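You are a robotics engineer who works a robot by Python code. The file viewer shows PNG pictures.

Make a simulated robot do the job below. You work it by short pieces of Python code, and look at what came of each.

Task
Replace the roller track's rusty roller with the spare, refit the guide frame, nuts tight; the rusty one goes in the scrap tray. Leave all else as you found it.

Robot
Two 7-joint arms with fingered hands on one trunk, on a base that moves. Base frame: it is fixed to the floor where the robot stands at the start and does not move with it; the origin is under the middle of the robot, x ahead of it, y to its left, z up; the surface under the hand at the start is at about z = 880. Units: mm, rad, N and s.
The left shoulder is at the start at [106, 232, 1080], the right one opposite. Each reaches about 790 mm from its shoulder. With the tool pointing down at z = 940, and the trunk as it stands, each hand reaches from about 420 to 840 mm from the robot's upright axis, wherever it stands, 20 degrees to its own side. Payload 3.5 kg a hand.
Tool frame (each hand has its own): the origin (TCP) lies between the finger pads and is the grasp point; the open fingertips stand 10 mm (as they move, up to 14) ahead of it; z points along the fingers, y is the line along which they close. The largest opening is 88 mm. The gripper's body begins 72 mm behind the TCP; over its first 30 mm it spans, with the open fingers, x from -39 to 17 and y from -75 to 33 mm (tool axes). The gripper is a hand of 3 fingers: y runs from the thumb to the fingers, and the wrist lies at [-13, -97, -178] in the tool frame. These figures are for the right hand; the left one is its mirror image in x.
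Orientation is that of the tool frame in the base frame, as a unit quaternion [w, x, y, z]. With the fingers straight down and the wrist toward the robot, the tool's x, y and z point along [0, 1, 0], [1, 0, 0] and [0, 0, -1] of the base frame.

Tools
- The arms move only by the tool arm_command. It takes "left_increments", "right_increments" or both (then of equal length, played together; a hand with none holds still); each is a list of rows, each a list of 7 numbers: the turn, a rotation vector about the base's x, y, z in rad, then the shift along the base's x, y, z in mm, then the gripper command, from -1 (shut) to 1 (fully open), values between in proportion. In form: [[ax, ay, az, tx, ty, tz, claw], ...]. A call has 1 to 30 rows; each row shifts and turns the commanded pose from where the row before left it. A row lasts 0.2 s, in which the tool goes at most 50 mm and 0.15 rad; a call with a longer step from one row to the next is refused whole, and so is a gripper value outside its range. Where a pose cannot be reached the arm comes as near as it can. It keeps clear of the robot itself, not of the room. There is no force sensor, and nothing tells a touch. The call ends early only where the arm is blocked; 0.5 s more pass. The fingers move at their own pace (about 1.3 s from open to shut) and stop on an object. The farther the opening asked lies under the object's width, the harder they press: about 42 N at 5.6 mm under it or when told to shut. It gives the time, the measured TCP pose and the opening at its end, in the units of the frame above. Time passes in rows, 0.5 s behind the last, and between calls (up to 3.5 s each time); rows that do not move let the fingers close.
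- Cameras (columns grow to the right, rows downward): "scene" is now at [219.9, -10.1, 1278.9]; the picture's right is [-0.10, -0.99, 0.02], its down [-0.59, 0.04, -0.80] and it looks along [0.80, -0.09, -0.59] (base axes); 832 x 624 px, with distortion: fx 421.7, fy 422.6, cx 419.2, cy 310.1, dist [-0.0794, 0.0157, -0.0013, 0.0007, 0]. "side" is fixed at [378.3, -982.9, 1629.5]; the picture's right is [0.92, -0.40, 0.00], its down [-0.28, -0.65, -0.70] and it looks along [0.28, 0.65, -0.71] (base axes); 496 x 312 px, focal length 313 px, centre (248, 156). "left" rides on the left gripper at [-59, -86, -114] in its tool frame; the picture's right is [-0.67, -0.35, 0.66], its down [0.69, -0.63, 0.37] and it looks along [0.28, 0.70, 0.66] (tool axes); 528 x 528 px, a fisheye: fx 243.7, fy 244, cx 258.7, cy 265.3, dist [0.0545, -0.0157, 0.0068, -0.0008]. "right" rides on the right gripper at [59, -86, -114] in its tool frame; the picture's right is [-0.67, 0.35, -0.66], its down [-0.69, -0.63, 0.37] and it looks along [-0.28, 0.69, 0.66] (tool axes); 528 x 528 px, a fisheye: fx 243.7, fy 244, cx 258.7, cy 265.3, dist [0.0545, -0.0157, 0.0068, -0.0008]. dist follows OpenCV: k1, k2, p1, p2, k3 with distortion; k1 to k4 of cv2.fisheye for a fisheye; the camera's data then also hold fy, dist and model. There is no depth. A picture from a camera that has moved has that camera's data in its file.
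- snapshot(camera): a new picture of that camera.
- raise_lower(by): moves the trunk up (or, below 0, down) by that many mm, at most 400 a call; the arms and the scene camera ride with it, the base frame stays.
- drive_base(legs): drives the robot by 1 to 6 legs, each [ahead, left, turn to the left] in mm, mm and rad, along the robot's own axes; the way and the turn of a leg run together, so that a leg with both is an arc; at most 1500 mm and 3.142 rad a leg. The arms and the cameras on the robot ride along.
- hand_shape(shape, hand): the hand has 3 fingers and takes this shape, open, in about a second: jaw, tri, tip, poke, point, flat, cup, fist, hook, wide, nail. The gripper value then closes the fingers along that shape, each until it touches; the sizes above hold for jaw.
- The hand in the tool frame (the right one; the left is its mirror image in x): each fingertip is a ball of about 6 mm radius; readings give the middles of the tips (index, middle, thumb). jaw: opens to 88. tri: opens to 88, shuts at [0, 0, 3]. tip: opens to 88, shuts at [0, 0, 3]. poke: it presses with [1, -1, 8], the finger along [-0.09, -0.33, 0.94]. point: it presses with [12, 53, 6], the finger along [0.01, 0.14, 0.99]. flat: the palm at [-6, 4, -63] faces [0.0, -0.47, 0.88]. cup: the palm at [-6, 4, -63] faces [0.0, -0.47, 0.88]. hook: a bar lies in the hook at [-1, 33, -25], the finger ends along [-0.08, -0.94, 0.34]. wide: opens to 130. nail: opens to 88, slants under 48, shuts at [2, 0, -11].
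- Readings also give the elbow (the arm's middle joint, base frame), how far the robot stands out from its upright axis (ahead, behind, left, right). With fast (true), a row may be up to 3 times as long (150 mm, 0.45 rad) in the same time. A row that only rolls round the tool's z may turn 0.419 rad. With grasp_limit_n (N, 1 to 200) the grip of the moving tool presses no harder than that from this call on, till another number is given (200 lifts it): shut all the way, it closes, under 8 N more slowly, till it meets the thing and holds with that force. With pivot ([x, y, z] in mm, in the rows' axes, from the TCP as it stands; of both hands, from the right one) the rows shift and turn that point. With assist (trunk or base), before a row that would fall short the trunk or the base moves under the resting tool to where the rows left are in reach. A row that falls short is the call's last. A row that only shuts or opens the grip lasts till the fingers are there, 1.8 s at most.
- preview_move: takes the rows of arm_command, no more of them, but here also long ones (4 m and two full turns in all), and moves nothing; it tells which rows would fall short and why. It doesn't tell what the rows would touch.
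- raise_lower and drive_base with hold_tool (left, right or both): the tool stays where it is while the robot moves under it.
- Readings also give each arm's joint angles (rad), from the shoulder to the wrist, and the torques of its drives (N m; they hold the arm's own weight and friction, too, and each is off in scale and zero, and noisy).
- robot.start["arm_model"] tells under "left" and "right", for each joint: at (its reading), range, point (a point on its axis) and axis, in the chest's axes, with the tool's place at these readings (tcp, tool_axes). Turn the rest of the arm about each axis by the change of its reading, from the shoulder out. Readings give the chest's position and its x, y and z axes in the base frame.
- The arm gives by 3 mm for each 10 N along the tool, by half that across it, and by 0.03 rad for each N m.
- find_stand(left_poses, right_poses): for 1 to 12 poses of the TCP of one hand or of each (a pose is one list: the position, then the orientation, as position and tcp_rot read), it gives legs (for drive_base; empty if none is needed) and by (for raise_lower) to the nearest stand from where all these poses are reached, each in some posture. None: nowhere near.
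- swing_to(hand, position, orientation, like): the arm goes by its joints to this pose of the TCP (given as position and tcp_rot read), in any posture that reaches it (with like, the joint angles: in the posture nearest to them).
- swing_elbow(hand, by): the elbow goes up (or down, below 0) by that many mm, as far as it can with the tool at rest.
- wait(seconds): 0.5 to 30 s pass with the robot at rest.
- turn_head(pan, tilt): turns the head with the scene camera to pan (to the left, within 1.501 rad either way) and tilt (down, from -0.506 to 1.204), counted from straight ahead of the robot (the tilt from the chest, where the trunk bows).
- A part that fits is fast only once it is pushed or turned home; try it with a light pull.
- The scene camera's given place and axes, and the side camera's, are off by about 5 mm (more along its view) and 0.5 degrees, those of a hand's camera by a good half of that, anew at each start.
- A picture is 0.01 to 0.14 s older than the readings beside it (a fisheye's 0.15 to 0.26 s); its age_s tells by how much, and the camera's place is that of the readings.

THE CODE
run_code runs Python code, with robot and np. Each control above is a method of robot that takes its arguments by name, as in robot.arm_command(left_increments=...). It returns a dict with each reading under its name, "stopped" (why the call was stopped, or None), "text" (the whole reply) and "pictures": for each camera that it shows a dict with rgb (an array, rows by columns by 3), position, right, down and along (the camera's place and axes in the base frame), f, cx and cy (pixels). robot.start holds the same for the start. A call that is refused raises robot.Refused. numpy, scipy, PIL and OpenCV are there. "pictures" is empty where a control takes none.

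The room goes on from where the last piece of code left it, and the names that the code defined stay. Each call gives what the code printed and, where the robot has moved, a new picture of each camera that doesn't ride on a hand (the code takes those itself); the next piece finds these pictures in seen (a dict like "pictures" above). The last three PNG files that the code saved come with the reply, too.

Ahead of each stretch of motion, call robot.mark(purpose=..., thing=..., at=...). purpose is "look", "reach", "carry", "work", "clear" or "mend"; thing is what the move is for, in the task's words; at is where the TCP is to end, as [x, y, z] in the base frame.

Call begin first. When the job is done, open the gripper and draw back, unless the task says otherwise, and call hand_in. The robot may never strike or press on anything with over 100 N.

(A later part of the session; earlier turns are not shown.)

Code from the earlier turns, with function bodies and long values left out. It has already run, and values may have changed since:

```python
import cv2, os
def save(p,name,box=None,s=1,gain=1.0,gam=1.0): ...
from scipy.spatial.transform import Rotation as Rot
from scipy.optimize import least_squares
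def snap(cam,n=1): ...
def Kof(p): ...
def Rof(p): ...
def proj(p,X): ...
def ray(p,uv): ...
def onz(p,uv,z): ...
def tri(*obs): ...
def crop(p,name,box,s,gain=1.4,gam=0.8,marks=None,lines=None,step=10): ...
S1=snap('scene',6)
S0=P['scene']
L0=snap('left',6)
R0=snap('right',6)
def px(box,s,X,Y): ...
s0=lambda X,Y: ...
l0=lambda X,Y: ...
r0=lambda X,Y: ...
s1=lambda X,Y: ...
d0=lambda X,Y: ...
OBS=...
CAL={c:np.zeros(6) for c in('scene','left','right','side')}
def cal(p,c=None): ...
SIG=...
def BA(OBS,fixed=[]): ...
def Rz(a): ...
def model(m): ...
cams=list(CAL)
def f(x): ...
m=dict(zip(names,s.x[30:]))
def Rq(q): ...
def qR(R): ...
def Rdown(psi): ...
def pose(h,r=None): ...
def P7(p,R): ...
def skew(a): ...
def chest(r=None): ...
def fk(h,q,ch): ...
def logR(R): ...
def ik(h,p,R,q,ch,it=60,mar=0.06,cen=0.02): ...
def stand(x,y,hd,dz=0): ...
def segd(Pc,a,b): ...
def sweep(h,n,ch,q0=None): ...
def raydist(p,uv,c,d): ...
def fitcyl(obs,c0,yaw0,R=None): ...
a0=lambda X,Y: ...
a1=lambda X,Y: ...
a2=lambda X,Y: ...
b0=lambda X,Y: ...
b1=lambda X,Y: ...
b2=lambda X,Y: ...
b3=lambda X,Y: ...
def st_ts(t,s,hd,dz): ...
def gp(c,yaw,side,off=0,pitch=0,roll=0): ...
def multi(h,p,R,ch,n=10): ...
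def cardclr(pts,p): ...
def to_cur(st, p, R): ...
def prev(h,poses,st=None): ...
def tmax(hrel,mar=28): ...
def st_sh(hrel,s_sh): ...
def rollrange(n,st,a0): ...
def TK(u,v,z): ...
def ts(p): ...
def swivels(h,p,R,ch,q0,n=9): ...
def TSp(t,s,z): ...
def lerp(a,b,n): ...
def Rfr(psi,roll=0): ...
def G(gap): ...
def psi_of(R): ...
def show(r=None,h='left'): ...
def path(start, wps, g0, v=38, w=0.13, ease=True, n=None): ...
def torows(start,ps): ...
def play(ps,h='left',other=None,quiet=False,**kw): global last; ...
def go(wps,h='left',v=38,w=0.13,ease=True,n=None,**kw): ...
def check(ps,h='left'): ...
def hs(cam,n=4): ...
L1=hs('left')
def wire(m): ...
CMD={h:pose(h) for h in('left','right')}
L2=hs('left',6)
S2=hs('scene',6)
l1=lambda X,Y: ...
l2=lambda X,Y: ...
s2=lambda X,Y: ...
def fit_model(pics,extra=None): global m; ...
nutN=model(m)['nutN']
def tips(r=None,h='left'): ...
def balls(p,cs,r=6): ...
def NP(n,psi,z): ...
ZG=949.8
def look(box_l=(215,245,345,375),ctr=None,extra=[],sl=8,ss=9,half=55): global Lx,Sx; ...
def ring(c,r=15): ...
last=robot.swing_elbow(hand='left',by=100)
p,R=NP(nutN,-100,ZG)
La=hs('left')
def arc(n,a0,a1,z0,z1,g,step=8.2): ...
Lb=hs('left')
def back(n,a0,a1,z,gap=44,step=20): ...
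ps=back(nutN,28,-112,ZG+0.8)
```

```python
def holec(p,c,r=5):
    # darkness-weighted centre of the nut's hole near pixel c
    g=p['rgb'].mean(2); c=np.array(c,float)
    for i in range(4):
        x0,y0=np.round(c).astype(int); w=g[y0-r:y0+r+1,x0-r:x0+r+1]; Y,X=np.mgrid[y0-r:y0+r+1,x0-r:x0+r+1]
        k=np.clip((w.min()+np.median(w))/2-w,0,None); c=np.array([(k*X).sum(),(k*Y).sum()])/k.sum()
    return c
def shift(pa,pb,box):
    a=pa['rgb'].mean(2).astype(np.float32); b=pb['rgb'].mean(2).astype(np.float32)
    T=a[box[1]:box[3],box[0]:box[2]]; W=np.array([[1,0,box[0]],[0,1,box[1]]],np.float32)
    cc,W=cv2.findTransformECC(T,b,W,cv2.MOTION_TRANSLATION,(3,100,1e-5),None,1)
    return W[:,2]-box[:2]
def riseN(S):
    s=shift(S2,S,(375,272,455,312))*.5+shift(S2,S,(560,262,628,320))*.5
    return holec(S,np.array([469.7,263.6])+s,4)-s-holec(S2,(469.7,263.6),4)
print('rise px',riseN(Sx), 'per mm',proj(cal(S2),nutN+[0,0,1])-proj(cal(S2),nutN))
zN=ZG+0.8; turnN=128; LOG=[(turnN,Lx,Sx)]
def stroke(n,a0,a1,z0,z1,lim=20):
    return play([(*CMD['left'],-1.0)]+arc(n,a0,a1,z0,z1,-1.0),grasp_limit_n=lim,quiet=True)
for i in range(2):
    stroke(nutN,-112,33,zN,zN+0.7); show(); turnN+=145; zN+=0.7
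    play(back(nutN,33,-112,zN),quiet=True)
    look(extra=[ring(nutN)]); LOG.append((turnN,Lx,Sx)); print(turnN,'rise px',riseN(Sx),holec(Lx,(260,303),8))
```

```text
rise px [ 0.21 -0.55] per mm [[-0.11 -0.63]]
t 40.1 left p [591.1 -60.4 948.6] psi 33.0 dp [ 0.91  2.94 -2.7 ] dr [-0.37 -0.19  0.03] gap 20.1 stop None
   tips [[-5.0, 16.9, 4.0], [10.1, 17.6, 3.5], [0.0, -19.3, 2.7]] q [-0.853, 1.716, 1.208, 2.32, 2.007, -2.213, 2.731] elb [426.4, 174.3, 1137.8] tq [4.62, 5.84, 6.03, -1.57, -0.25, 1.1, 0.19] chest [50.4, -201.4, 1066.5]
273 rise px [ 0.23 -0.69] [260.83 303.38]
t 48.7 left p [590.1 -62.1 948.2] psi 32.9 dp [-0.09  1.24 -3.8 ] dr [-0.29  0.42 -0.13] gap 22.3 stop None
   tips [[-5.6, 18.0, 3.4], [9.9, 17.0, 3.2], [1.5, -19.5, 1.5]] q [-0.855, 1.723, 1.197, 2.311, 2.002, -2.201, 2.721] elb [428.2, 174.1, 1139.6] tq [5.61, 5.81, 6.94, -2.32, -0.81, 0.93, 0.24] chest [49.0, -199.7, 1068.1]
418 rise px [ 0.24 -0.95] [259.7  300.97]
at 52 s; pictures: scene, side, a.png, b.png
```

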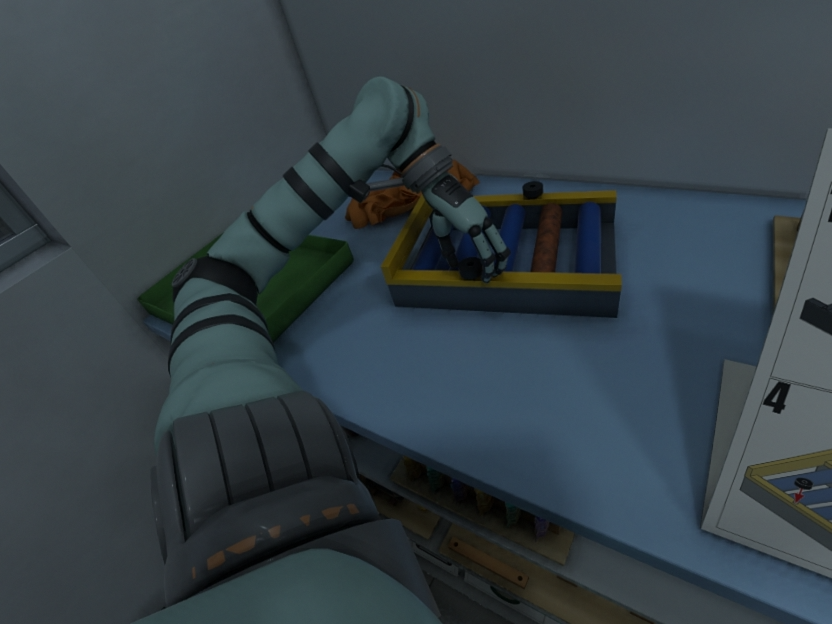

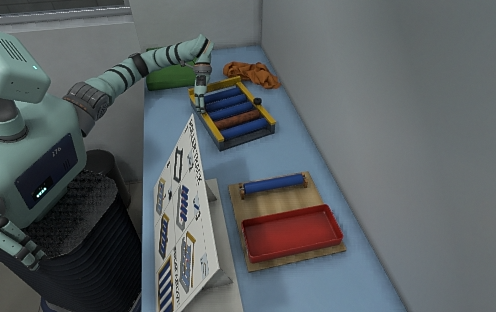

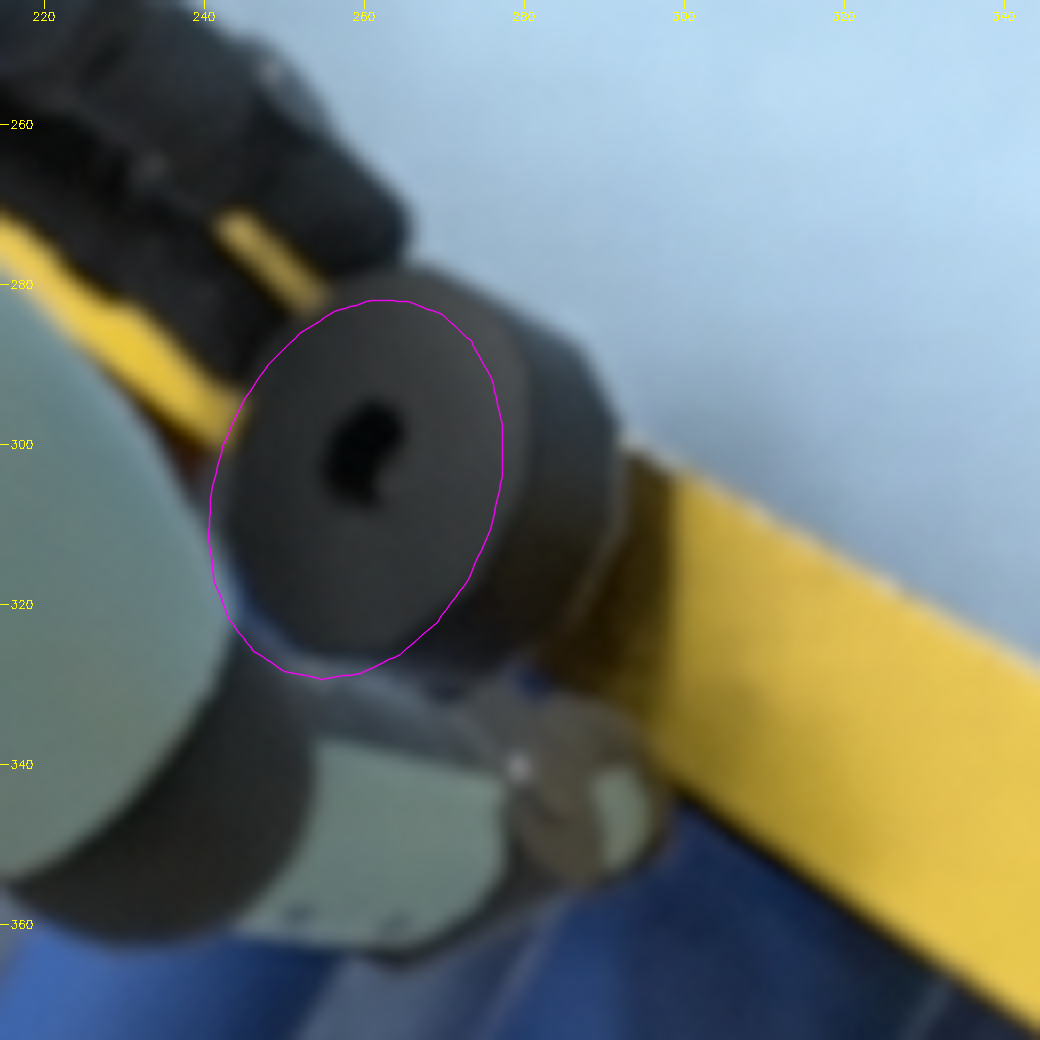

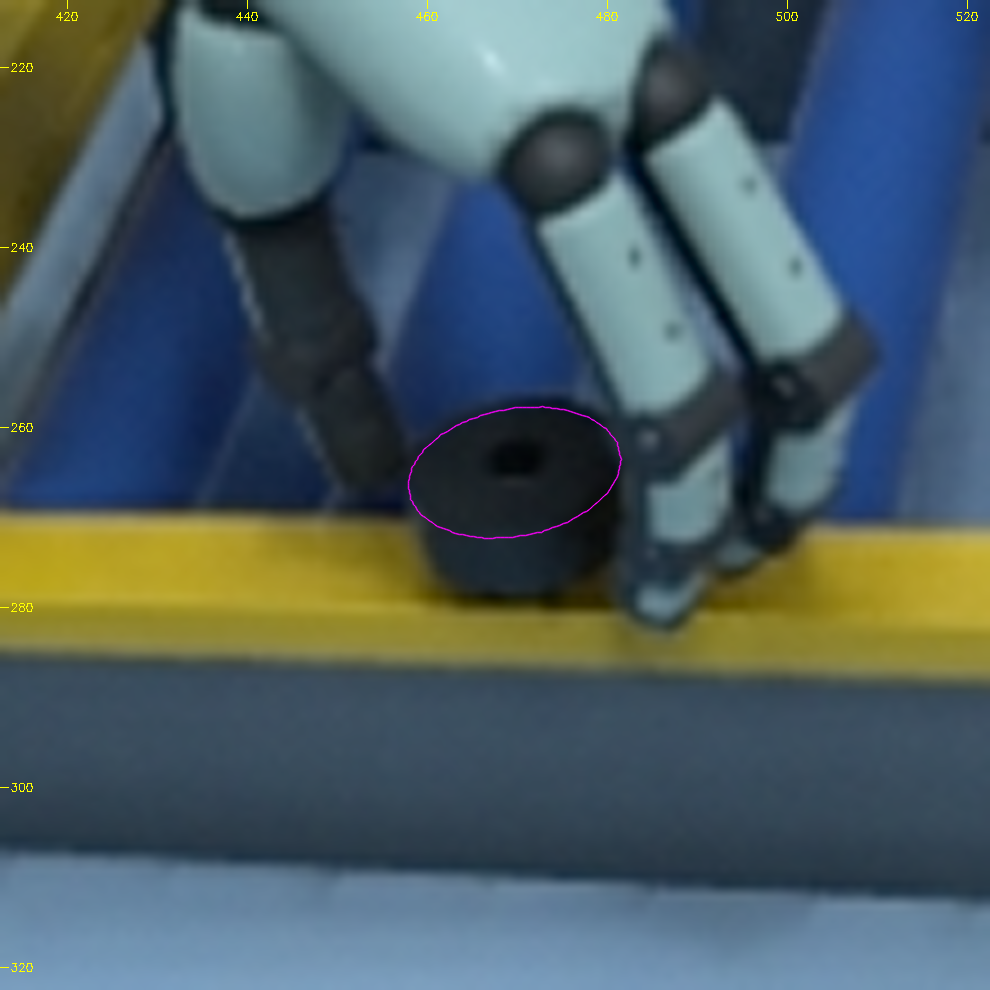

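```python
from scipy.ndimage import map_coordinates, gaussian_filter
FD=dict(W=109.8,L=149.3,rw=19.8,th=8.0,et=11.5,eh=22.0)
def fboxes(d):  # frame coords: origin at centre, z=0 on the rails' top
    W,L=d['W'],d['L']
    return [((-W,-L,-d['th']),(-W+d['rw'],L,0)),((W-d['rw'],-L,-d['th']),(W,L,0)),((-W,L-d['et'],0),(W,L,d['eh']))]
def sil_samples(d,camf,sp=6):
    out=[]
    for bi,(lo,hi) in enumerate(fboxes(d)):
        b=np.array([lo,hi])
        for ax in range(3):
            o1,o2=[a for a in range(3) if a!=ax]
            for i in(0,1):
                for j in(0,1):
                    f1=(camf[o1]-b[i,o1])*(2*i-1)>0; f2=(camf[o2]-b[j,o2])*(2*j-1)>0
                    if f1==f2: continue
                    n=max(2,int((b[1,ax]-b[0,ax])/(sp if b[1,ax]-b[0,ax]>40 else 3.5)))
                    for t in (np.arange(n)+.5)/n*.8+.1 if b[1,ax]-b[0,ax]<40 else (np.arange(n)+.5)/n:
                        w=np.zeros(3); w[ax]=t; w[o1]=i; w[o2]=j; out.append((bi,ax,*w))
    return np.array(out)
def spts(d,S):
    B=np.array(fboxes(d)); bi=S[:,0].astype(int); return B[bi,0]+(B[bi,1]-B[bi,0])*S[:,2:], (B[bi,0]+B[bi,1])/2
def yel(p):
    a=p['rgb'].astype(np.float32); y=np.minimum(a[...,0],a[...,1]*1.15)-a[...,2]; return y
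def edges(p,c,F,d,rng=5):
    t,R=F; S=sil_samples(d,(c['position']-t)@R); X,Cb=spts(d,S); ax=S[:,1].astype(int); E=np.eye(3)[ax]
    Cb=Cb+E*((X-Cb)*E).sum(1)[:,None]
    uv=proj(c,t+X@R.T); tg=proj(c,t+(X+E*.5)@R.T)-uv; ok=np.linalg.norm(tg,axis=1)>0.03; tg/=np.linalg.norm(tg,axis=1)[:,None]+1e-9
    nr=np.c_[-tg[:,1],tg[:,0]]; ins=proj(c,t+(X+(Cb-X)*.05)@R.T)-uv; nr*=-np.sign((nr*ins).sum(1))[:,None]
    H,Wd=p['rgb'].shape[:2]; ok&=(uv[:,0]>8)&(uv[:,0]<Wd-8)&(uv[:,1]>8)&(uv[:,1]<H-8)&((t+X@R.T-c['position'])@c['along']>0)
    Y=yel(p); Yg=p['rgb'][...,1]/(p['rgb'][...,0]+1); s=np.arange(-rng-3,rng+3.01,.25); res=[]
    for i in np.where(ok)[0]:
        pr=np.mean([map_coordinates(Y,((uv[i]+k*tg[i])[None]+s[:,None]*nr[i]).T[::-1],order=1) for k in(-1,0,1)],0)
        g=-(pr[4:]-pr[:-4]); sg=s[2:-2]; g2=np.where(np.abs(sg)<=rng,g,-1); k=g2.argmax()
        if abs(sg[k])>=rng-.1: continue
        a=pr[max(k+2-9,0)]; b=pr[min(k+2+9,len(pr)-1)]
        if a<12 or b>8 or a-b<18: continue
        q=uv[i]+(sg[k]-2)*nr[i]
        if map_coordinates(Yg,[[q[1]],[q[0]]],order=1)[0]<0.7: continue
        w=np.clip(g[max(k-7,0):k+8],0,None)**2; e=(w*sg[max(k-7,0):k+8]).sum()/w.sum()
        res.append((i,*(uv[i]+e*nr[i]),*nr[i]))
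    res=np.array(res); return S[res[:,0].astype(int)],res[:,1:3],res[:,3:5]
def moveF(F,x,piv=None):
    Rr=Rot.from_rotvec(x[3:6]).as_matrix(); piv=F[0] if piv is None else piv
    return piv+Rr@(F[0]-piv)+x[:3],Rr@F[1]
def fitF(ps,F,sig=(5,5,5,.01,.01,.01),rngs=(6,3,2),piv=None,dims=False,draw=None):
    global FD
    cs=[cal(p) for p in ps]; x=np.zeros(6); d=dict(FD); kk=list(FD) if dims else []
    x=np.r_[x,[d[k] for k in kk]]
    for rg in rngs:
        Es=[edges(p,c,moveF(F,x,piv),d,rg) for p,c in zip(ps,cs)]
        def f(x):
            t,R=moveF(F,x,piv); dd={**FD,**dict(zip(kk,x[6:]))}
            return np.concatenate([((proj(c,t+spts(dd,S)[0]@R.T)-u)*n).sum(1)/.5 for c,(S,u,n) in zip(cs,Es)]+[x[:6]/sig])
        s=least_squares(f,x,loss='cauchy' if rg<6 else 'soft_l1',f_scale=1.2,x_scale=np.r_[1,1,1,.005,.005,.005,np.ones(len(kk))]); x=s.x; d={**FD,**dict(zip(kk,x[6:]))}
    if dims: print({k:round(float(v),2) for k,v in d.items()})
    info=dict(n=[len(e[0]) for e in Es],med=float(np.median(np.abs(s.fun))*.5),x=x,Es=Es,d=d)
    return moveF(F,x,piv),info
def fwire(F,d=None):
    o=[]
    for lo,hi in fboxes(d or FD):
        b=np.array([lo,hi]); c=lambda i,j,k:F[0]+F[1]@np.array([b[i,0],b[j,1],b[k,2]])
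        for k in(0,1): o.append([c(0,0,k),c(1,0,k),c(1,1,k),c(0,1,k),c(0,0,k)])
    return o
F0=(np.array([m['x'],m['y'],m['zr']]),Rz(m['yaw']))
for nm,p in(('L0',L0),('R0',R0),('S0',S0),('L1',L1),('L2',L2),('S2',S2),('La',La),('Lb',Lb))+tuple(('log',l[1]) for l in LOG):
    F,i=fitF([p],F0,dims=nm in('L1','L2','S2')); print(nm,i['n'],round(i['med'],2),i['x'][:3],i['x'][3:6]*57.3)
F,i=fitF([L0,R0,S0,L1,L2,S2],F0,dims=True); print(i['n'],i['med'],i['x'][:3],i['x'][3:6]*57.3)
```

```text
L0 [222] 0.22 [ 2.19  0.28 -1.38] [0.14 0.23 0.21]
R0 [226] 0.19 [ 0.38 -0.2  -0.59] [-0.15  0.29 -0.02]
S0 [232] 0.26 [-1.86  0.57  1.06] [ 0.14 -0.08  0.18]
{'W': 110.35, 'L': 150.93, 'rw': 19.8, 'th': 9.79, 'et': 12.53, 'eh': 22.07}
L1 [208] 0.12 [ 0.21 -0.16  0.25] [0.09 0.07 0.24]
{'W': 108.9, 'L': 149.08, 'rw': 19.54, 'th': 9.72, 'et': -97.63, 'eh': -308.6}
L2 [170] 0.1 [ 0.16 -0.24  0.26] [0.19 0.23 0.3 ]
{'W': 110.3, 'L': 149.14, 'rw': 21.39, 'th': 8.39, 'et': 16.79, 'eh': 22.85}
S2 [221] 0.06 [ 0.33 -1.15  0.04] [ 0.15 -0.12  0.14]
La [123] 0.28 [-0.43 -0.51  0.73] [0.17 0.82 0.41]
Lb [134] 0.32 [ 2.16 -7.7   3.04] [-0.49  1.23  1.85]
log [129] 0.23 [-3.29 -0.53  0.77] [-0.09  0.76 -0.62]
log [134] 0.23 [-1.86 -1.   -0.27] [-0.05  0.86 -1.28]
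log [132] 0.22 [-3.2  -1.63  0.79] [ 0.23  0.17 -1.07]
{'W': 109.21, 'L': 150.18, 'rw': 19.62, 'th': 9.6, 'et': 12.71, 'eh': 19.55}
[227, 229, 241, 200, 169, 197] 0.2663158855453036 [0.29 0.45 0.24] [ 0.15 -0.14  0.19]
at 52 s; pictures: none, as the robot has not moved
```

```python
FD=dict(W=110,L=150,rw=20,th=9,et=12,eh=22.0)
pics=[L0,R0,S0,S1,L1,L2,S2,La,Lb]+[l[1] for l in LOG]
Fs=[fitF([p],F0,sig=(2,2,2,.004,.004,.004)) for p in pics]; Es=[f[1]['Es'][0] for f in Fs]
kk=list(FD); npic=len(pics)
def f(x,ret=False):
    dd=dict(zip(kk,x[24:30])); t=F0[0]+x[30:33]; R=Rz(x[33])@F0[1]; bias=dict(left=x[34],right=x[34],scene=x[35])
    res=[x[6*i:6*i+6]/SIG[c] for i,c in enumerate(cams)]
    mm=dict(m,x=t[0],y=t[1],yaw=m['yaw']+x[33],zr=t[2],zn=t[2]+x[36],nu=x[37],nv=x[38]); M=model(mm)
    for j,p in enumerate(pics):
        e=x[39+6*j:45+6*j]; res.append(e/([1,1,1,.003,.003,.003] if p['cam']!='scene' else [.8,.8,.8,.002,.002,.002]))
        i=cams.index(p['cam']); c=cal(p,x[6*i:6*i+6]+e); S,u,n=Es[j]
        r_=(((proj(c,t+spts(dd,S)[0]@R.T)-u)*n).sum(1)+bias[p['cam']])/.4
        res.append(np.sign(r_)*np.sqrt(np.log1p(r_**2))*.5)
        for k in('nutN','nutF'):
            for pp,uv in OBS[k]:
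                if pp is p: res.append((proj(c,M[k])[0]-uv)/.5)
    res.append([x[34]/.3,x[35]/.3,(t[2]-935)/1.5])
    return np.concatenate(res)
x0=np.r_[np.concatenate([CAL[c] for c in cams]),[FD[k] for k in kk],0,0,0,0,0,0,18.3,100,27.5,np.zeros(6*npic)]
s=least_squares(f,x0,x_scale='jac',max_nfev=25); x=s.x
print(dict(zip(kk,x[24:30].round(2))),x[30:33],x[33]*57.3,x[34:39])
for i,c in enumerate(cams): print(c,x[6*i:6*i+3],x[6*i+3:6*i+6]*57.3)
for j in range(npic): print(j,x[39+6*j:42+6*j],x[42+6*j:45+6*j]*57.3)
XJ=x
```

```text
{'W': np.float64(109.6), 'L': np.float64(149.73), 'rw': np.float64(19.93), 'th': np.float64(10.21), 'et': np.float64(12.48), 'eh': np.float64(22.02)} [0.98 1.86 0.67] 0.0849137546179526 [ -0.21  -0.2   17.67 100.24  27.8 ]
scene [ 0.22 -0.74 -3.84] [-0.09  0.03 -0.17]
left [2.32 2.98 0.4 ] [-0.43 -0.08  0.06]
right [ 1.72 -0.52  0.46] [0.17 0.02 0.02]
side [-0.  0. -0.] [-0.  0.  0.]
0 [-0.6  -0.13 -0.09] [0.13 0.1  0.  ]
1 [ 0.43 -0.13  0.05] [0.1  0.01 0.01]
2 [ 0.19 -0.14  0.32] [ 0.    0.05 -0.02]
3 [-0.02  0.31 -0.66] [ 0.   -0.04 -0.02]
4 [-0.2   0.91  1.79] [0.11 0.25 0.09]
5 [ 0.58 -0.48 -1.6 ] [0.12 0.17 0.19]
6 [-0.16 -0.2   0.27] [-0.01 -0.01  0.03]
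7 [ 0.    0.29 -0.75] [0.13 0.2  0.21]
8 [ 1.34  0.76 -0.17] [ 0.31 -0.05  0.43]
9 [-0.59  0.78  0.67] [-0.34 -0.1  -0.13]
10 [-0.21 -2.06 -0.14] [-0.38 -0.36 -0.28]
11 [0.25 0.67 0.34] [-0.33 -0.25 -0.47]
at 52 s; pictures: none, as the robot has not moved
```

```python
FD=dict(W=109.6,L=149.7,rw=19.8,th=10,et=12.2,eh=22.0)
for i,c in enumerate(cams):
    if c!='side': CAL[c]=XJ[6*i:6*i+6].copy()
F0=(F0[0]+XJ[30:33],Rz(XJ[33])@F0[1]); print(F0[0],np.degrees(np.arctan2(F0[1][1,0],F0[1][0,0])))
def FK_(u,v,z,F=None): F=F or F0; return F[0]+F[1]@np.array([u,v,z],float)
nN=FK_(-100.1,27.7,17.8); nF=FK_(100.1,-27.7,17.8); print(nN,nF)
def truetool(p,Fw=None,sig=(3,3,3,.003,.003,.003)):
    Fw=Fw or F0; t,R=p['tool']; F,i=fitF([p],Fw,sig=sig,piv=t); Rr=Fw[1]@F[1].T
    return Fw[0]+Rr@(t-F[0]),Rr@R,i
for nm,p,cm in[('La',La,NP(nutN,-100,ZG)),('Lb',Lb,NP(nutN,28,ZG+.4))]+[('log',l[1],NP(nutN,-112,ZG+.8+.7*k)) for k,l in enumerate(LOG)]:
    t,R,i=truetool(p); print(nm,'true',t,'read',p['tool'][0],'cmd',cm[0],'psi',round(psi_of(R),2),'nut in tool',R.T@(nN-t),i['n'],round(i['med'],2))
show()
```

```text
[692.28 -81.75 935.71] 3.344815941648661
[590.74 -59.94 953.51] [ 793.83 -103.56  953.51]
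La true [588.18 -59.64 948.31] read [588.8 -60.5 948. ] cmd [588.4  -61.06 949.8 ] psi -100.65 nut in tool [ 2.58 -0.19 -5.19] [124] 0.14
Lb true [591.14 -63.5  949.28] read [590.4 -62.7 949.4] cmd [590.06 -63.37 950.2 ] psi 26.11 nut in tool [ 3.38  1.21 -4.23] [138] 0.13
log true [590.12 -60.59 946.64] read [588.2 -60.3 947.3] cmd [588.59 -60.79 950.6 ] psi -111.91 nut in tool [ 0.37 -0.89 -6.86] [128] 0.11
log true [589.61 -62.37 949.08] read [589.4 -61.4 949. ] cmd [588.59 -60.79 951.3 ] psi -111.02 nut in tool [ 0.23 -2.7  -4.42] [133] 0.13
log true [590.8  -59.63 947.67] read [589.1 -59.8 947.9] cmd [588.59 -60.79 952.  ] psi -111.04 nut in tool [ 0.08  0.3  -5.84] [131] 0.13
t 52.3 left p [589.1 -59.8 947.9] psi -111.9 dp [ 0.51  0.99 -4.1 ] dr [ 0.03 -0.47  0.1 ] gap 42.5 stop None
   tips [[-4.8, 26.9, 3.7], [8.3, 27.4, 3.3], [-0.1, -28.8, 2.0]] q [-0.204, 1.381, 0.803, 1.794, 2.761, -2.032, -0.37] elb [424.0, 191.2, 1026.2] tq [3.25, 10.96, 5.69, 0.14, 0.22, 0.62, 0.03] chest [49.6, -201.9, 1066.5]
at 52 s; pictures: none, as the robot has not moved
```

```python
def sync(): CMD['left']=pose('left')
def nutz(p,n,guess=None,Fw=None):
    t,R,i=truetool(p,Fw); c=cal(p); t0,R0_=p['tool']; Rr=R@R0_.T
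    uv=holec(p,guess or (260,303),9); o=t+Rr@(c['position']-t0); d=Rr@ray(c,uv)
    k=((n-o)[:2]@d[:2])/(d[:2]@d[:2]); X=o+k*d
    return X[2],X[:2]-n[:2],t,uv
print([np.round(nutz(p,nN)[0],2) for p in [La,Lb]+[l[1] for l in LOG]])
nutN=np.array([590.3,-60.8,953.5])
sync(); zN=951.0
play([(*NP(nutN,-112,zN),G(44)),(*NP(nutN,-112,zN),-1.0)]+arc(nutN,-112,33,zN,zN+3.5,-1.0),grasp_limit_n=20); turnN+=145
look(); print(turnN,nutz(Lx,nN))
```

```text
[np.float64(953.67), np.float64(954.35), np.float64(953.68), np.float64(953.67), np.float64(953.98)]
t 57.6 left p [589.2 -61.5 952.9] psi 32.9 dp [-1.5   0.83 -1.6 ] dr [-0.37 -0.19 -0.13] gap 22.9 stop None
   tips [[-4.5, 18.7, 2.9], [10.7, 17.4, 2.9], [1.6, -19.2, 1.7]] q [-0.881, 1.719, 1.243, 2.32, 2.016, -2.215, 2.735] elb [425.9, 173.3, 1140.0] tq [7.64, 5.96, 8.4, -3.51, -1.51, 0.36, 0.27] chest [50.7, -199.2, 1067.0]
563 (np.float64(954.9581070861966), array([ 0.06, -0.03]), array([589.83, -61.31, 953.5 ]), array([261.37, 306.49]))
at 58 s; pictures: scene, side, a.png, b.png
```

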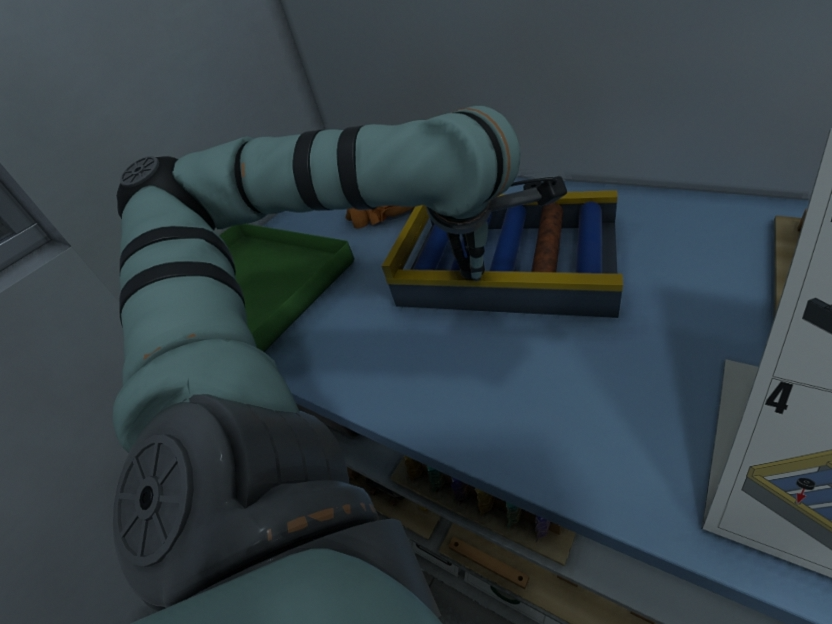

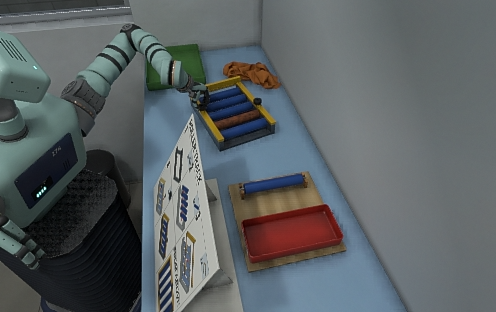

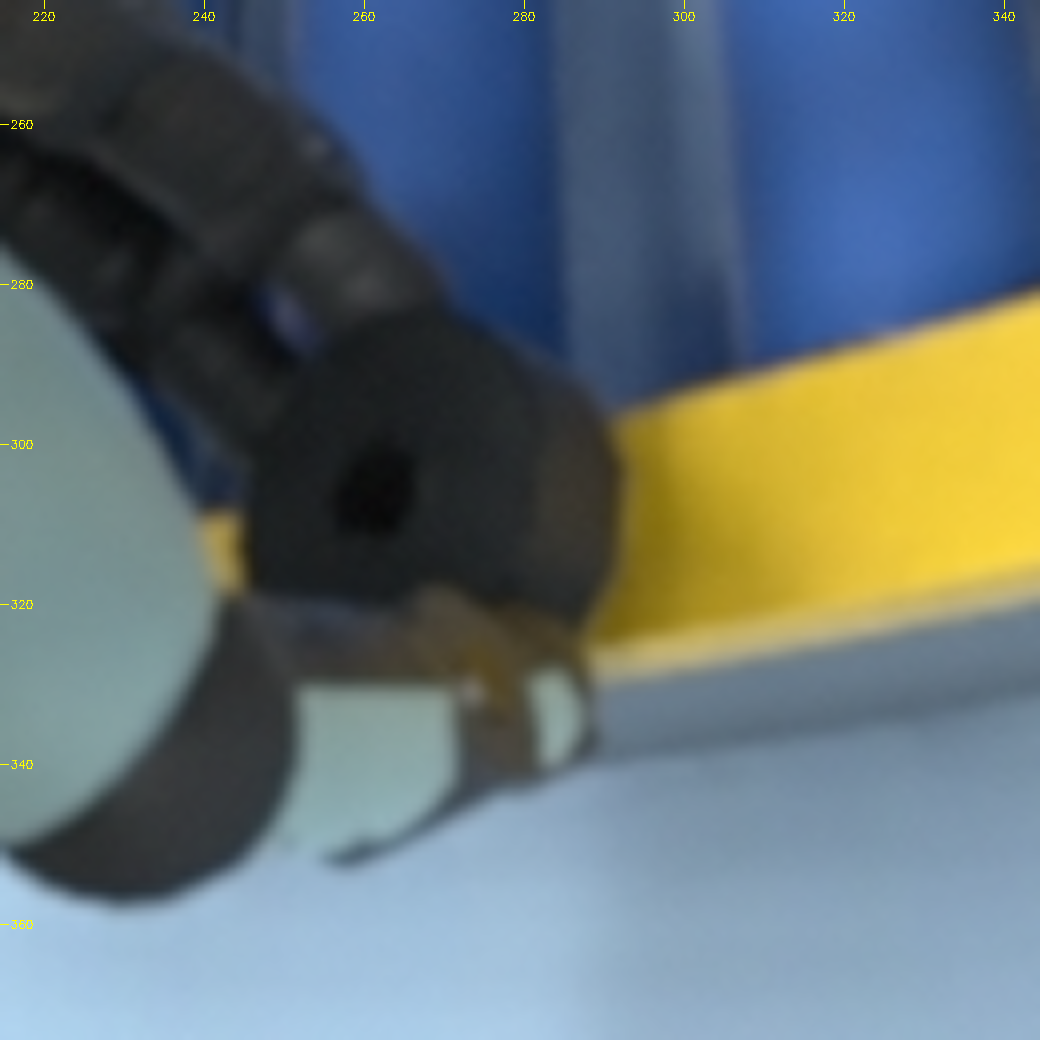

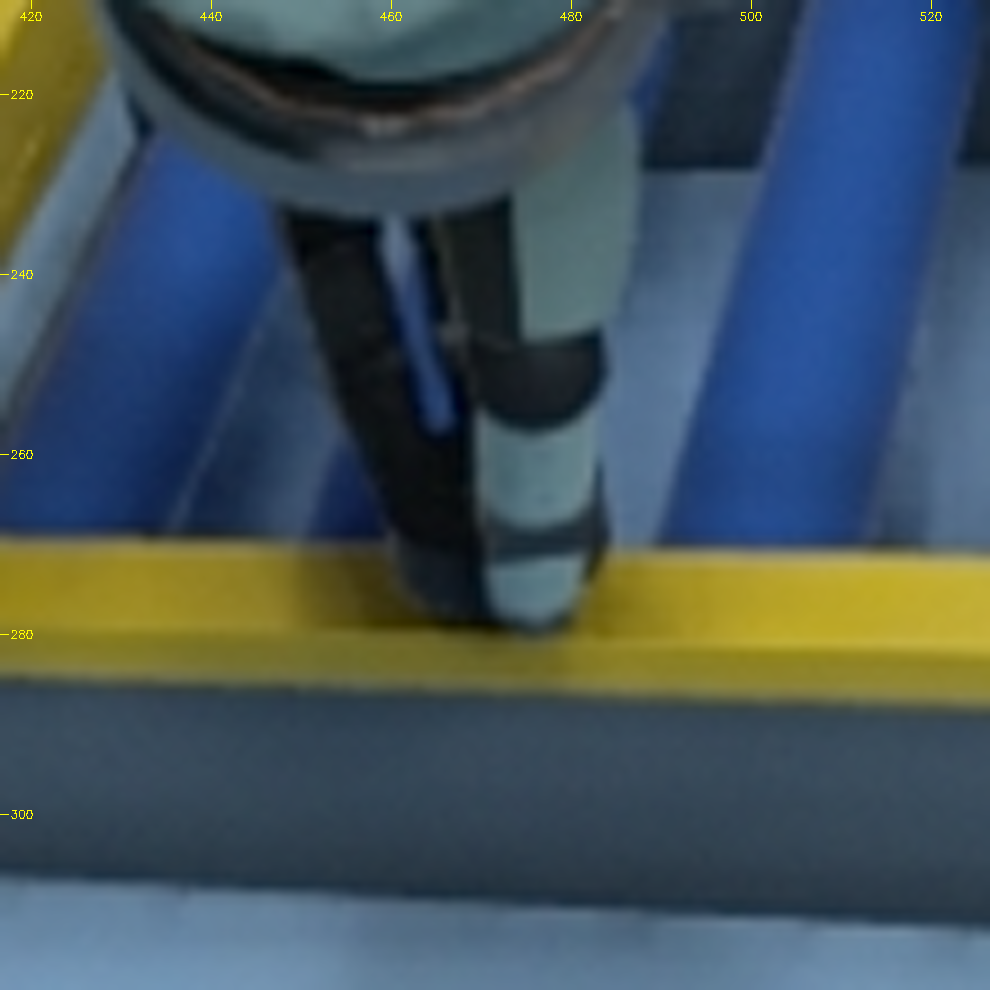

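```python
def unscrew_cycle(n,nw,a0,a1,turn,pull=3.2):
    z=953.5+turn/360.-3.2
    play(back(n,a1,a0,z-(pose('left')[0][2]-CMD['left'][0][2])*0),quiet=True)
    Lo=hs('left',2); t,R,i=truetool(Lo); tr=pose('left')[0]; CMD['left']=((t+tr)/2,pose('left')[1])
    play([(*NP(n,a0,z),G(44)),(*NP(n,a0,z),-1.0)]+arc(n,a0,a1,z,z+.4+pull,-1.0),grasp_limit_n=20,quiet=True)
    turn+=a1-a0; Lc=hs('left',3); zz,lat,t2,uv=nutz(Lc,nw)
    print(turn,'nut z %.2f exp %.2f'%(zz,953.5+turn/360),'lat',lat,'open tool',t,'end tool',t2,'uv',uv,'gap',last['left_finger_gap'],'tq',last['left_joint torques'][:5],'elb',last['left_elbow'][2],last['stopped'])
    CMD['left']=((t2+pose('left')[0])/2,CMD['left'][1])
    return turn,zz-(953.5+turn/360)
sync()
for k in range(3):
    turnN,ex=unscrew_cycle(nutN,nN,-112,33,turnN)
    if ex>1.2 or last['stopped']: break
look()
```

```text
708 nut z 955.38 exp 955.47 lat [-0.07  0.03] open tool [589.52 -61.65 954.91] end tool [591.49 -63.75 952.63] uv [261.52 306.89] gap 20.4 tq [6.54, 4.88, 8.34, -4.16, -1.56] elb 1140.6 None
853 nut z 956.01 exp 955.87 lat [-0.03  0.01] open tool [591.29 -59.14 953.66] end tool [591.31 -64.91 954.53] uv [260.77 308.12] gap 21.4 tq [5.23, 3.44, 8.08, -3.37, -1.28] elb 1139.0 None
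998 nut z 968.53 exp 956.27 lat [-5.52  2.65] open tool [585.14 -57.13 954.74] end tool [592.13 -47.7  952.92] uv [262.28 307.38] gap 20.8 tq [6.32, 4.74, 8.43, -4.51, -1.92] elb 1137.1 None
at 84 s; pictures: scene, side, a.png, b.png
```

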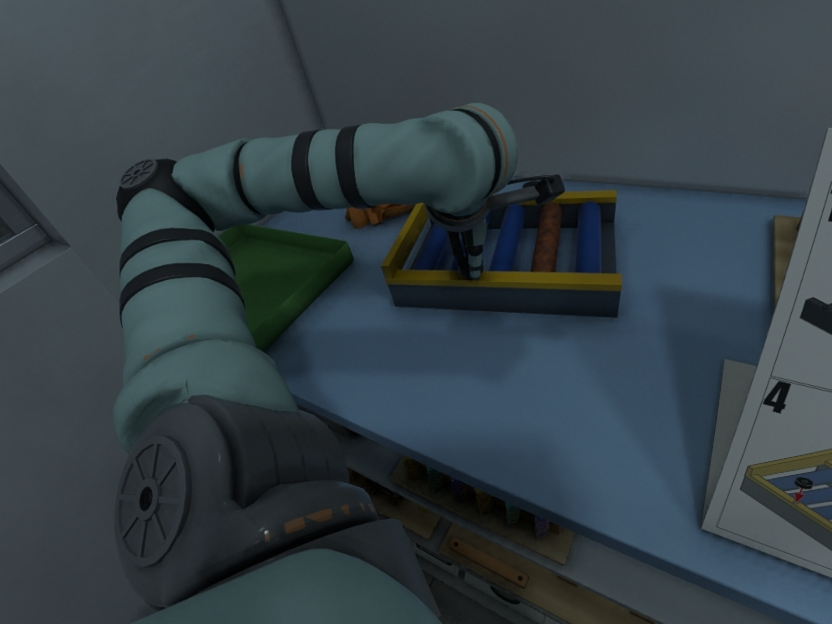

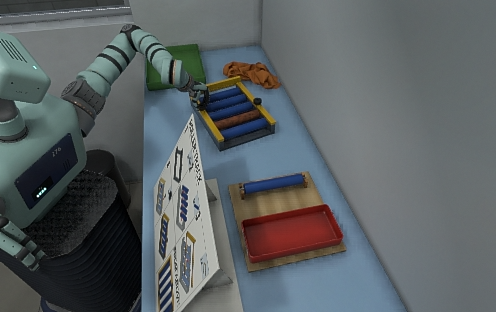

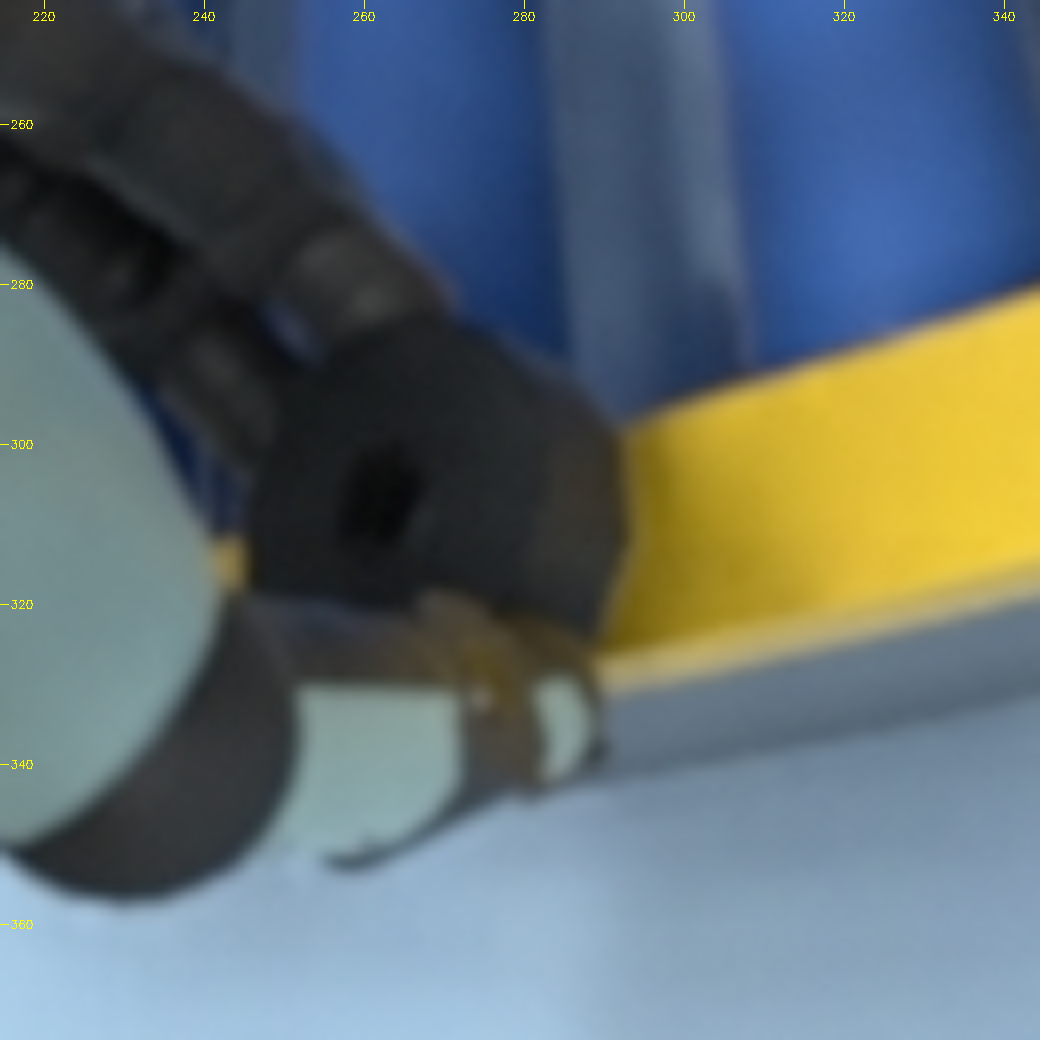

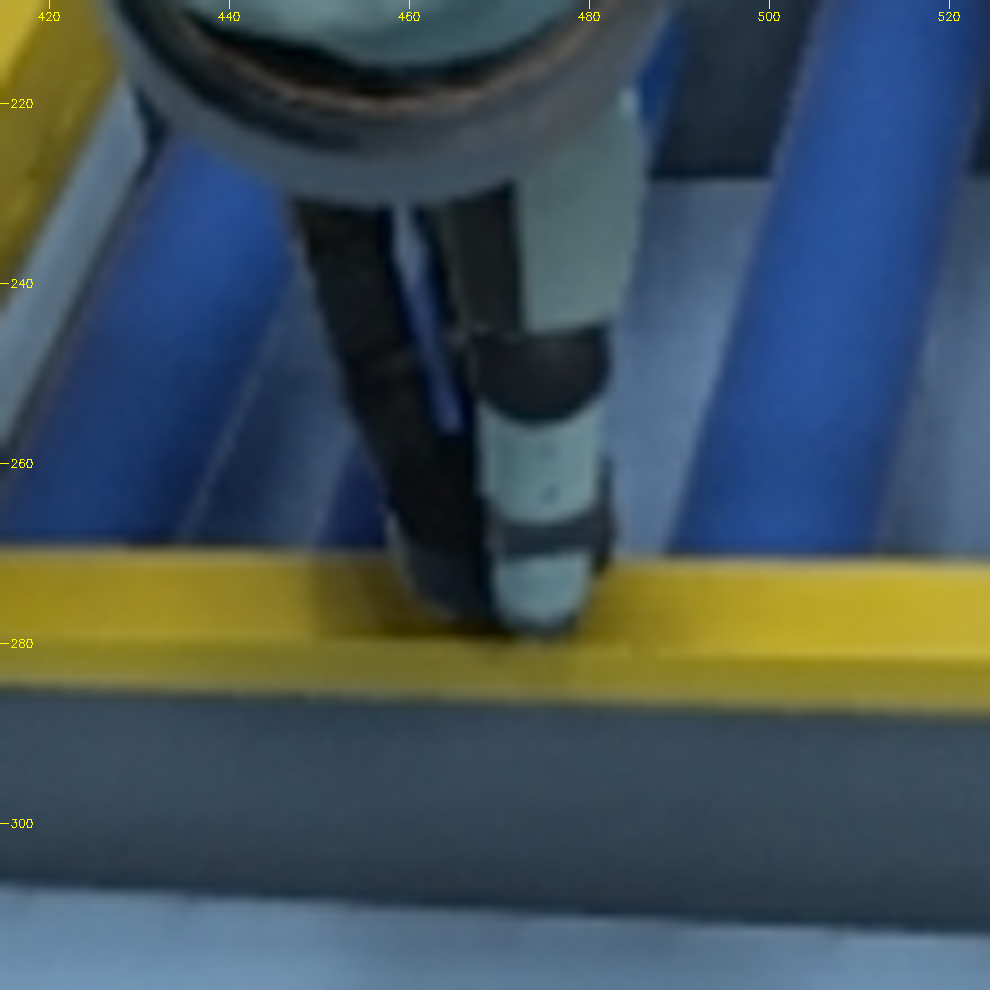

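```python
def fitF(ps,F,sig=(5,5,5,.01,.01,.01),rngs=(6,3,2),piv=None,se=.8):
    cs=[cal(p) for p in ps]; x=np.zeros(6); d=FD; sig=np.array(sig,float)
    for rg in rngs:
        Es=[edges(p,c,moveF(F,x,piv),d,rg) for p,c in zip(ps,cs)]; Xs=[spts(d,e[0])[0] for e in Es]
        def er(x):
            t,R=moveF(F,x,piv); return np.concatenate([((proj(c,t+X@R.T)-u)*n).sum(1) for c,X,(S,u,n) in zip(cs,Xs,Es)])
        sc=1.5 if rg>=5 else .6
        def f(x):
            r_=er(x)/sc; return np.r_[np.sign(r_)*np.sqrt(np.log1p(r_**2))*sc/se,x/sig]
        x=least_squares(f,x,x_scale=np.r_[1,1,1,.005,.005,.005]).x
    return moveF(F,x,piv),dict(n=[len(e[0]) for e in Es],med=float(np.median(np.abs(er(x)))),x=x,Es=Es)
def truetool(p,Fw=None,sig=(1.2,1.2,1.2,.003,.003,.003)):
    Fw=Fw or F0; t,R=p['tool']; F,i=fitF([p],Fw,sig=sig,piv=t); Rr=Fw[1]@F[1].T
    return Fw[0]+Rr@(t-F[0]),Rr@R,i
print(nutz(Lx,nN),pose('left')[0])
def unscrew_cycle(n,nw,a0,a1,turn,pull=2.8,guess=None):
    z=953.5+turn/360.-3.2
    sync(); CMD['left']=(CMD['left'][0],Rdown(a1))
    play(back(n,a1,a0,z),quiet=True); sync()
    play([(*NP(n,a0,z),G(44)),(*NP(n,a0,z),-1.0)]+arc(n,a0,a1,z,z+.4+pull,-1.0),grasp_limit_n=20,quiet=True)
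    turn+=a1-a0; Lc=hs('left',3); zz,lat,t2,uv=nutz(Lc,nw,guess)
    print(turn,'nut z %.2f exp %.2f'%(zz,953.5+turn/360),'lat',lat,'end tool',t2,'read',pose('left')[0],'uv',uv,'gap',last['left_finger_gap'],'tq',last['left_joint torques'][:5],'elb',last['left_elbow'][2],last['stopped'])
    return turn,zz-(953.5+turn/360)
for k in range(3):
    turnN,ex=unscrew_cycle(nutN,nN,-112,33,turnN)
    if ex>1.0 or last['stopped']: break
look()
```

```text
(np.float64(958.2278532060687), array([-2.76,  1.11]), array([589.85, -59.73, 954.96]), array([262.15, 307.39])) [590.2 -61.2 954.3]
1143 nut z 956.22 exp 956.67 lat [-1.97  0.81] end tool [589.55 -61.92 955.36] read [590.2 -63.4 955.7] uv [261.47 307.43] gap 22.1 tq [5.58, 5.12, 7.14, -2.83, -0.92] elb 1142.7 None
1288 nut z 956.22 exp 957.08 lat [ 0.51 -0.21] end tool [591.44 -63.85 955.11] read [590.4 -62.6 954.6] uv [258.97 306.76] gap 21.7 tq [5.1, 4.33, 7.1, -2.19, -0.76] elb 1137.2 None
1433 nut z 958.22 exp 957.48 lat [-1.14  0.47] end tool [591.56 -60.92 955.82] read [591.2 -60.  955.6] uv [261.45 308.42] gap 19.3 tq [6.74, 5.63, 7.69, -3.79, -1.53] elb 1139.7 None
at 111 s; pictures: scene, side, a.png, b.png
```

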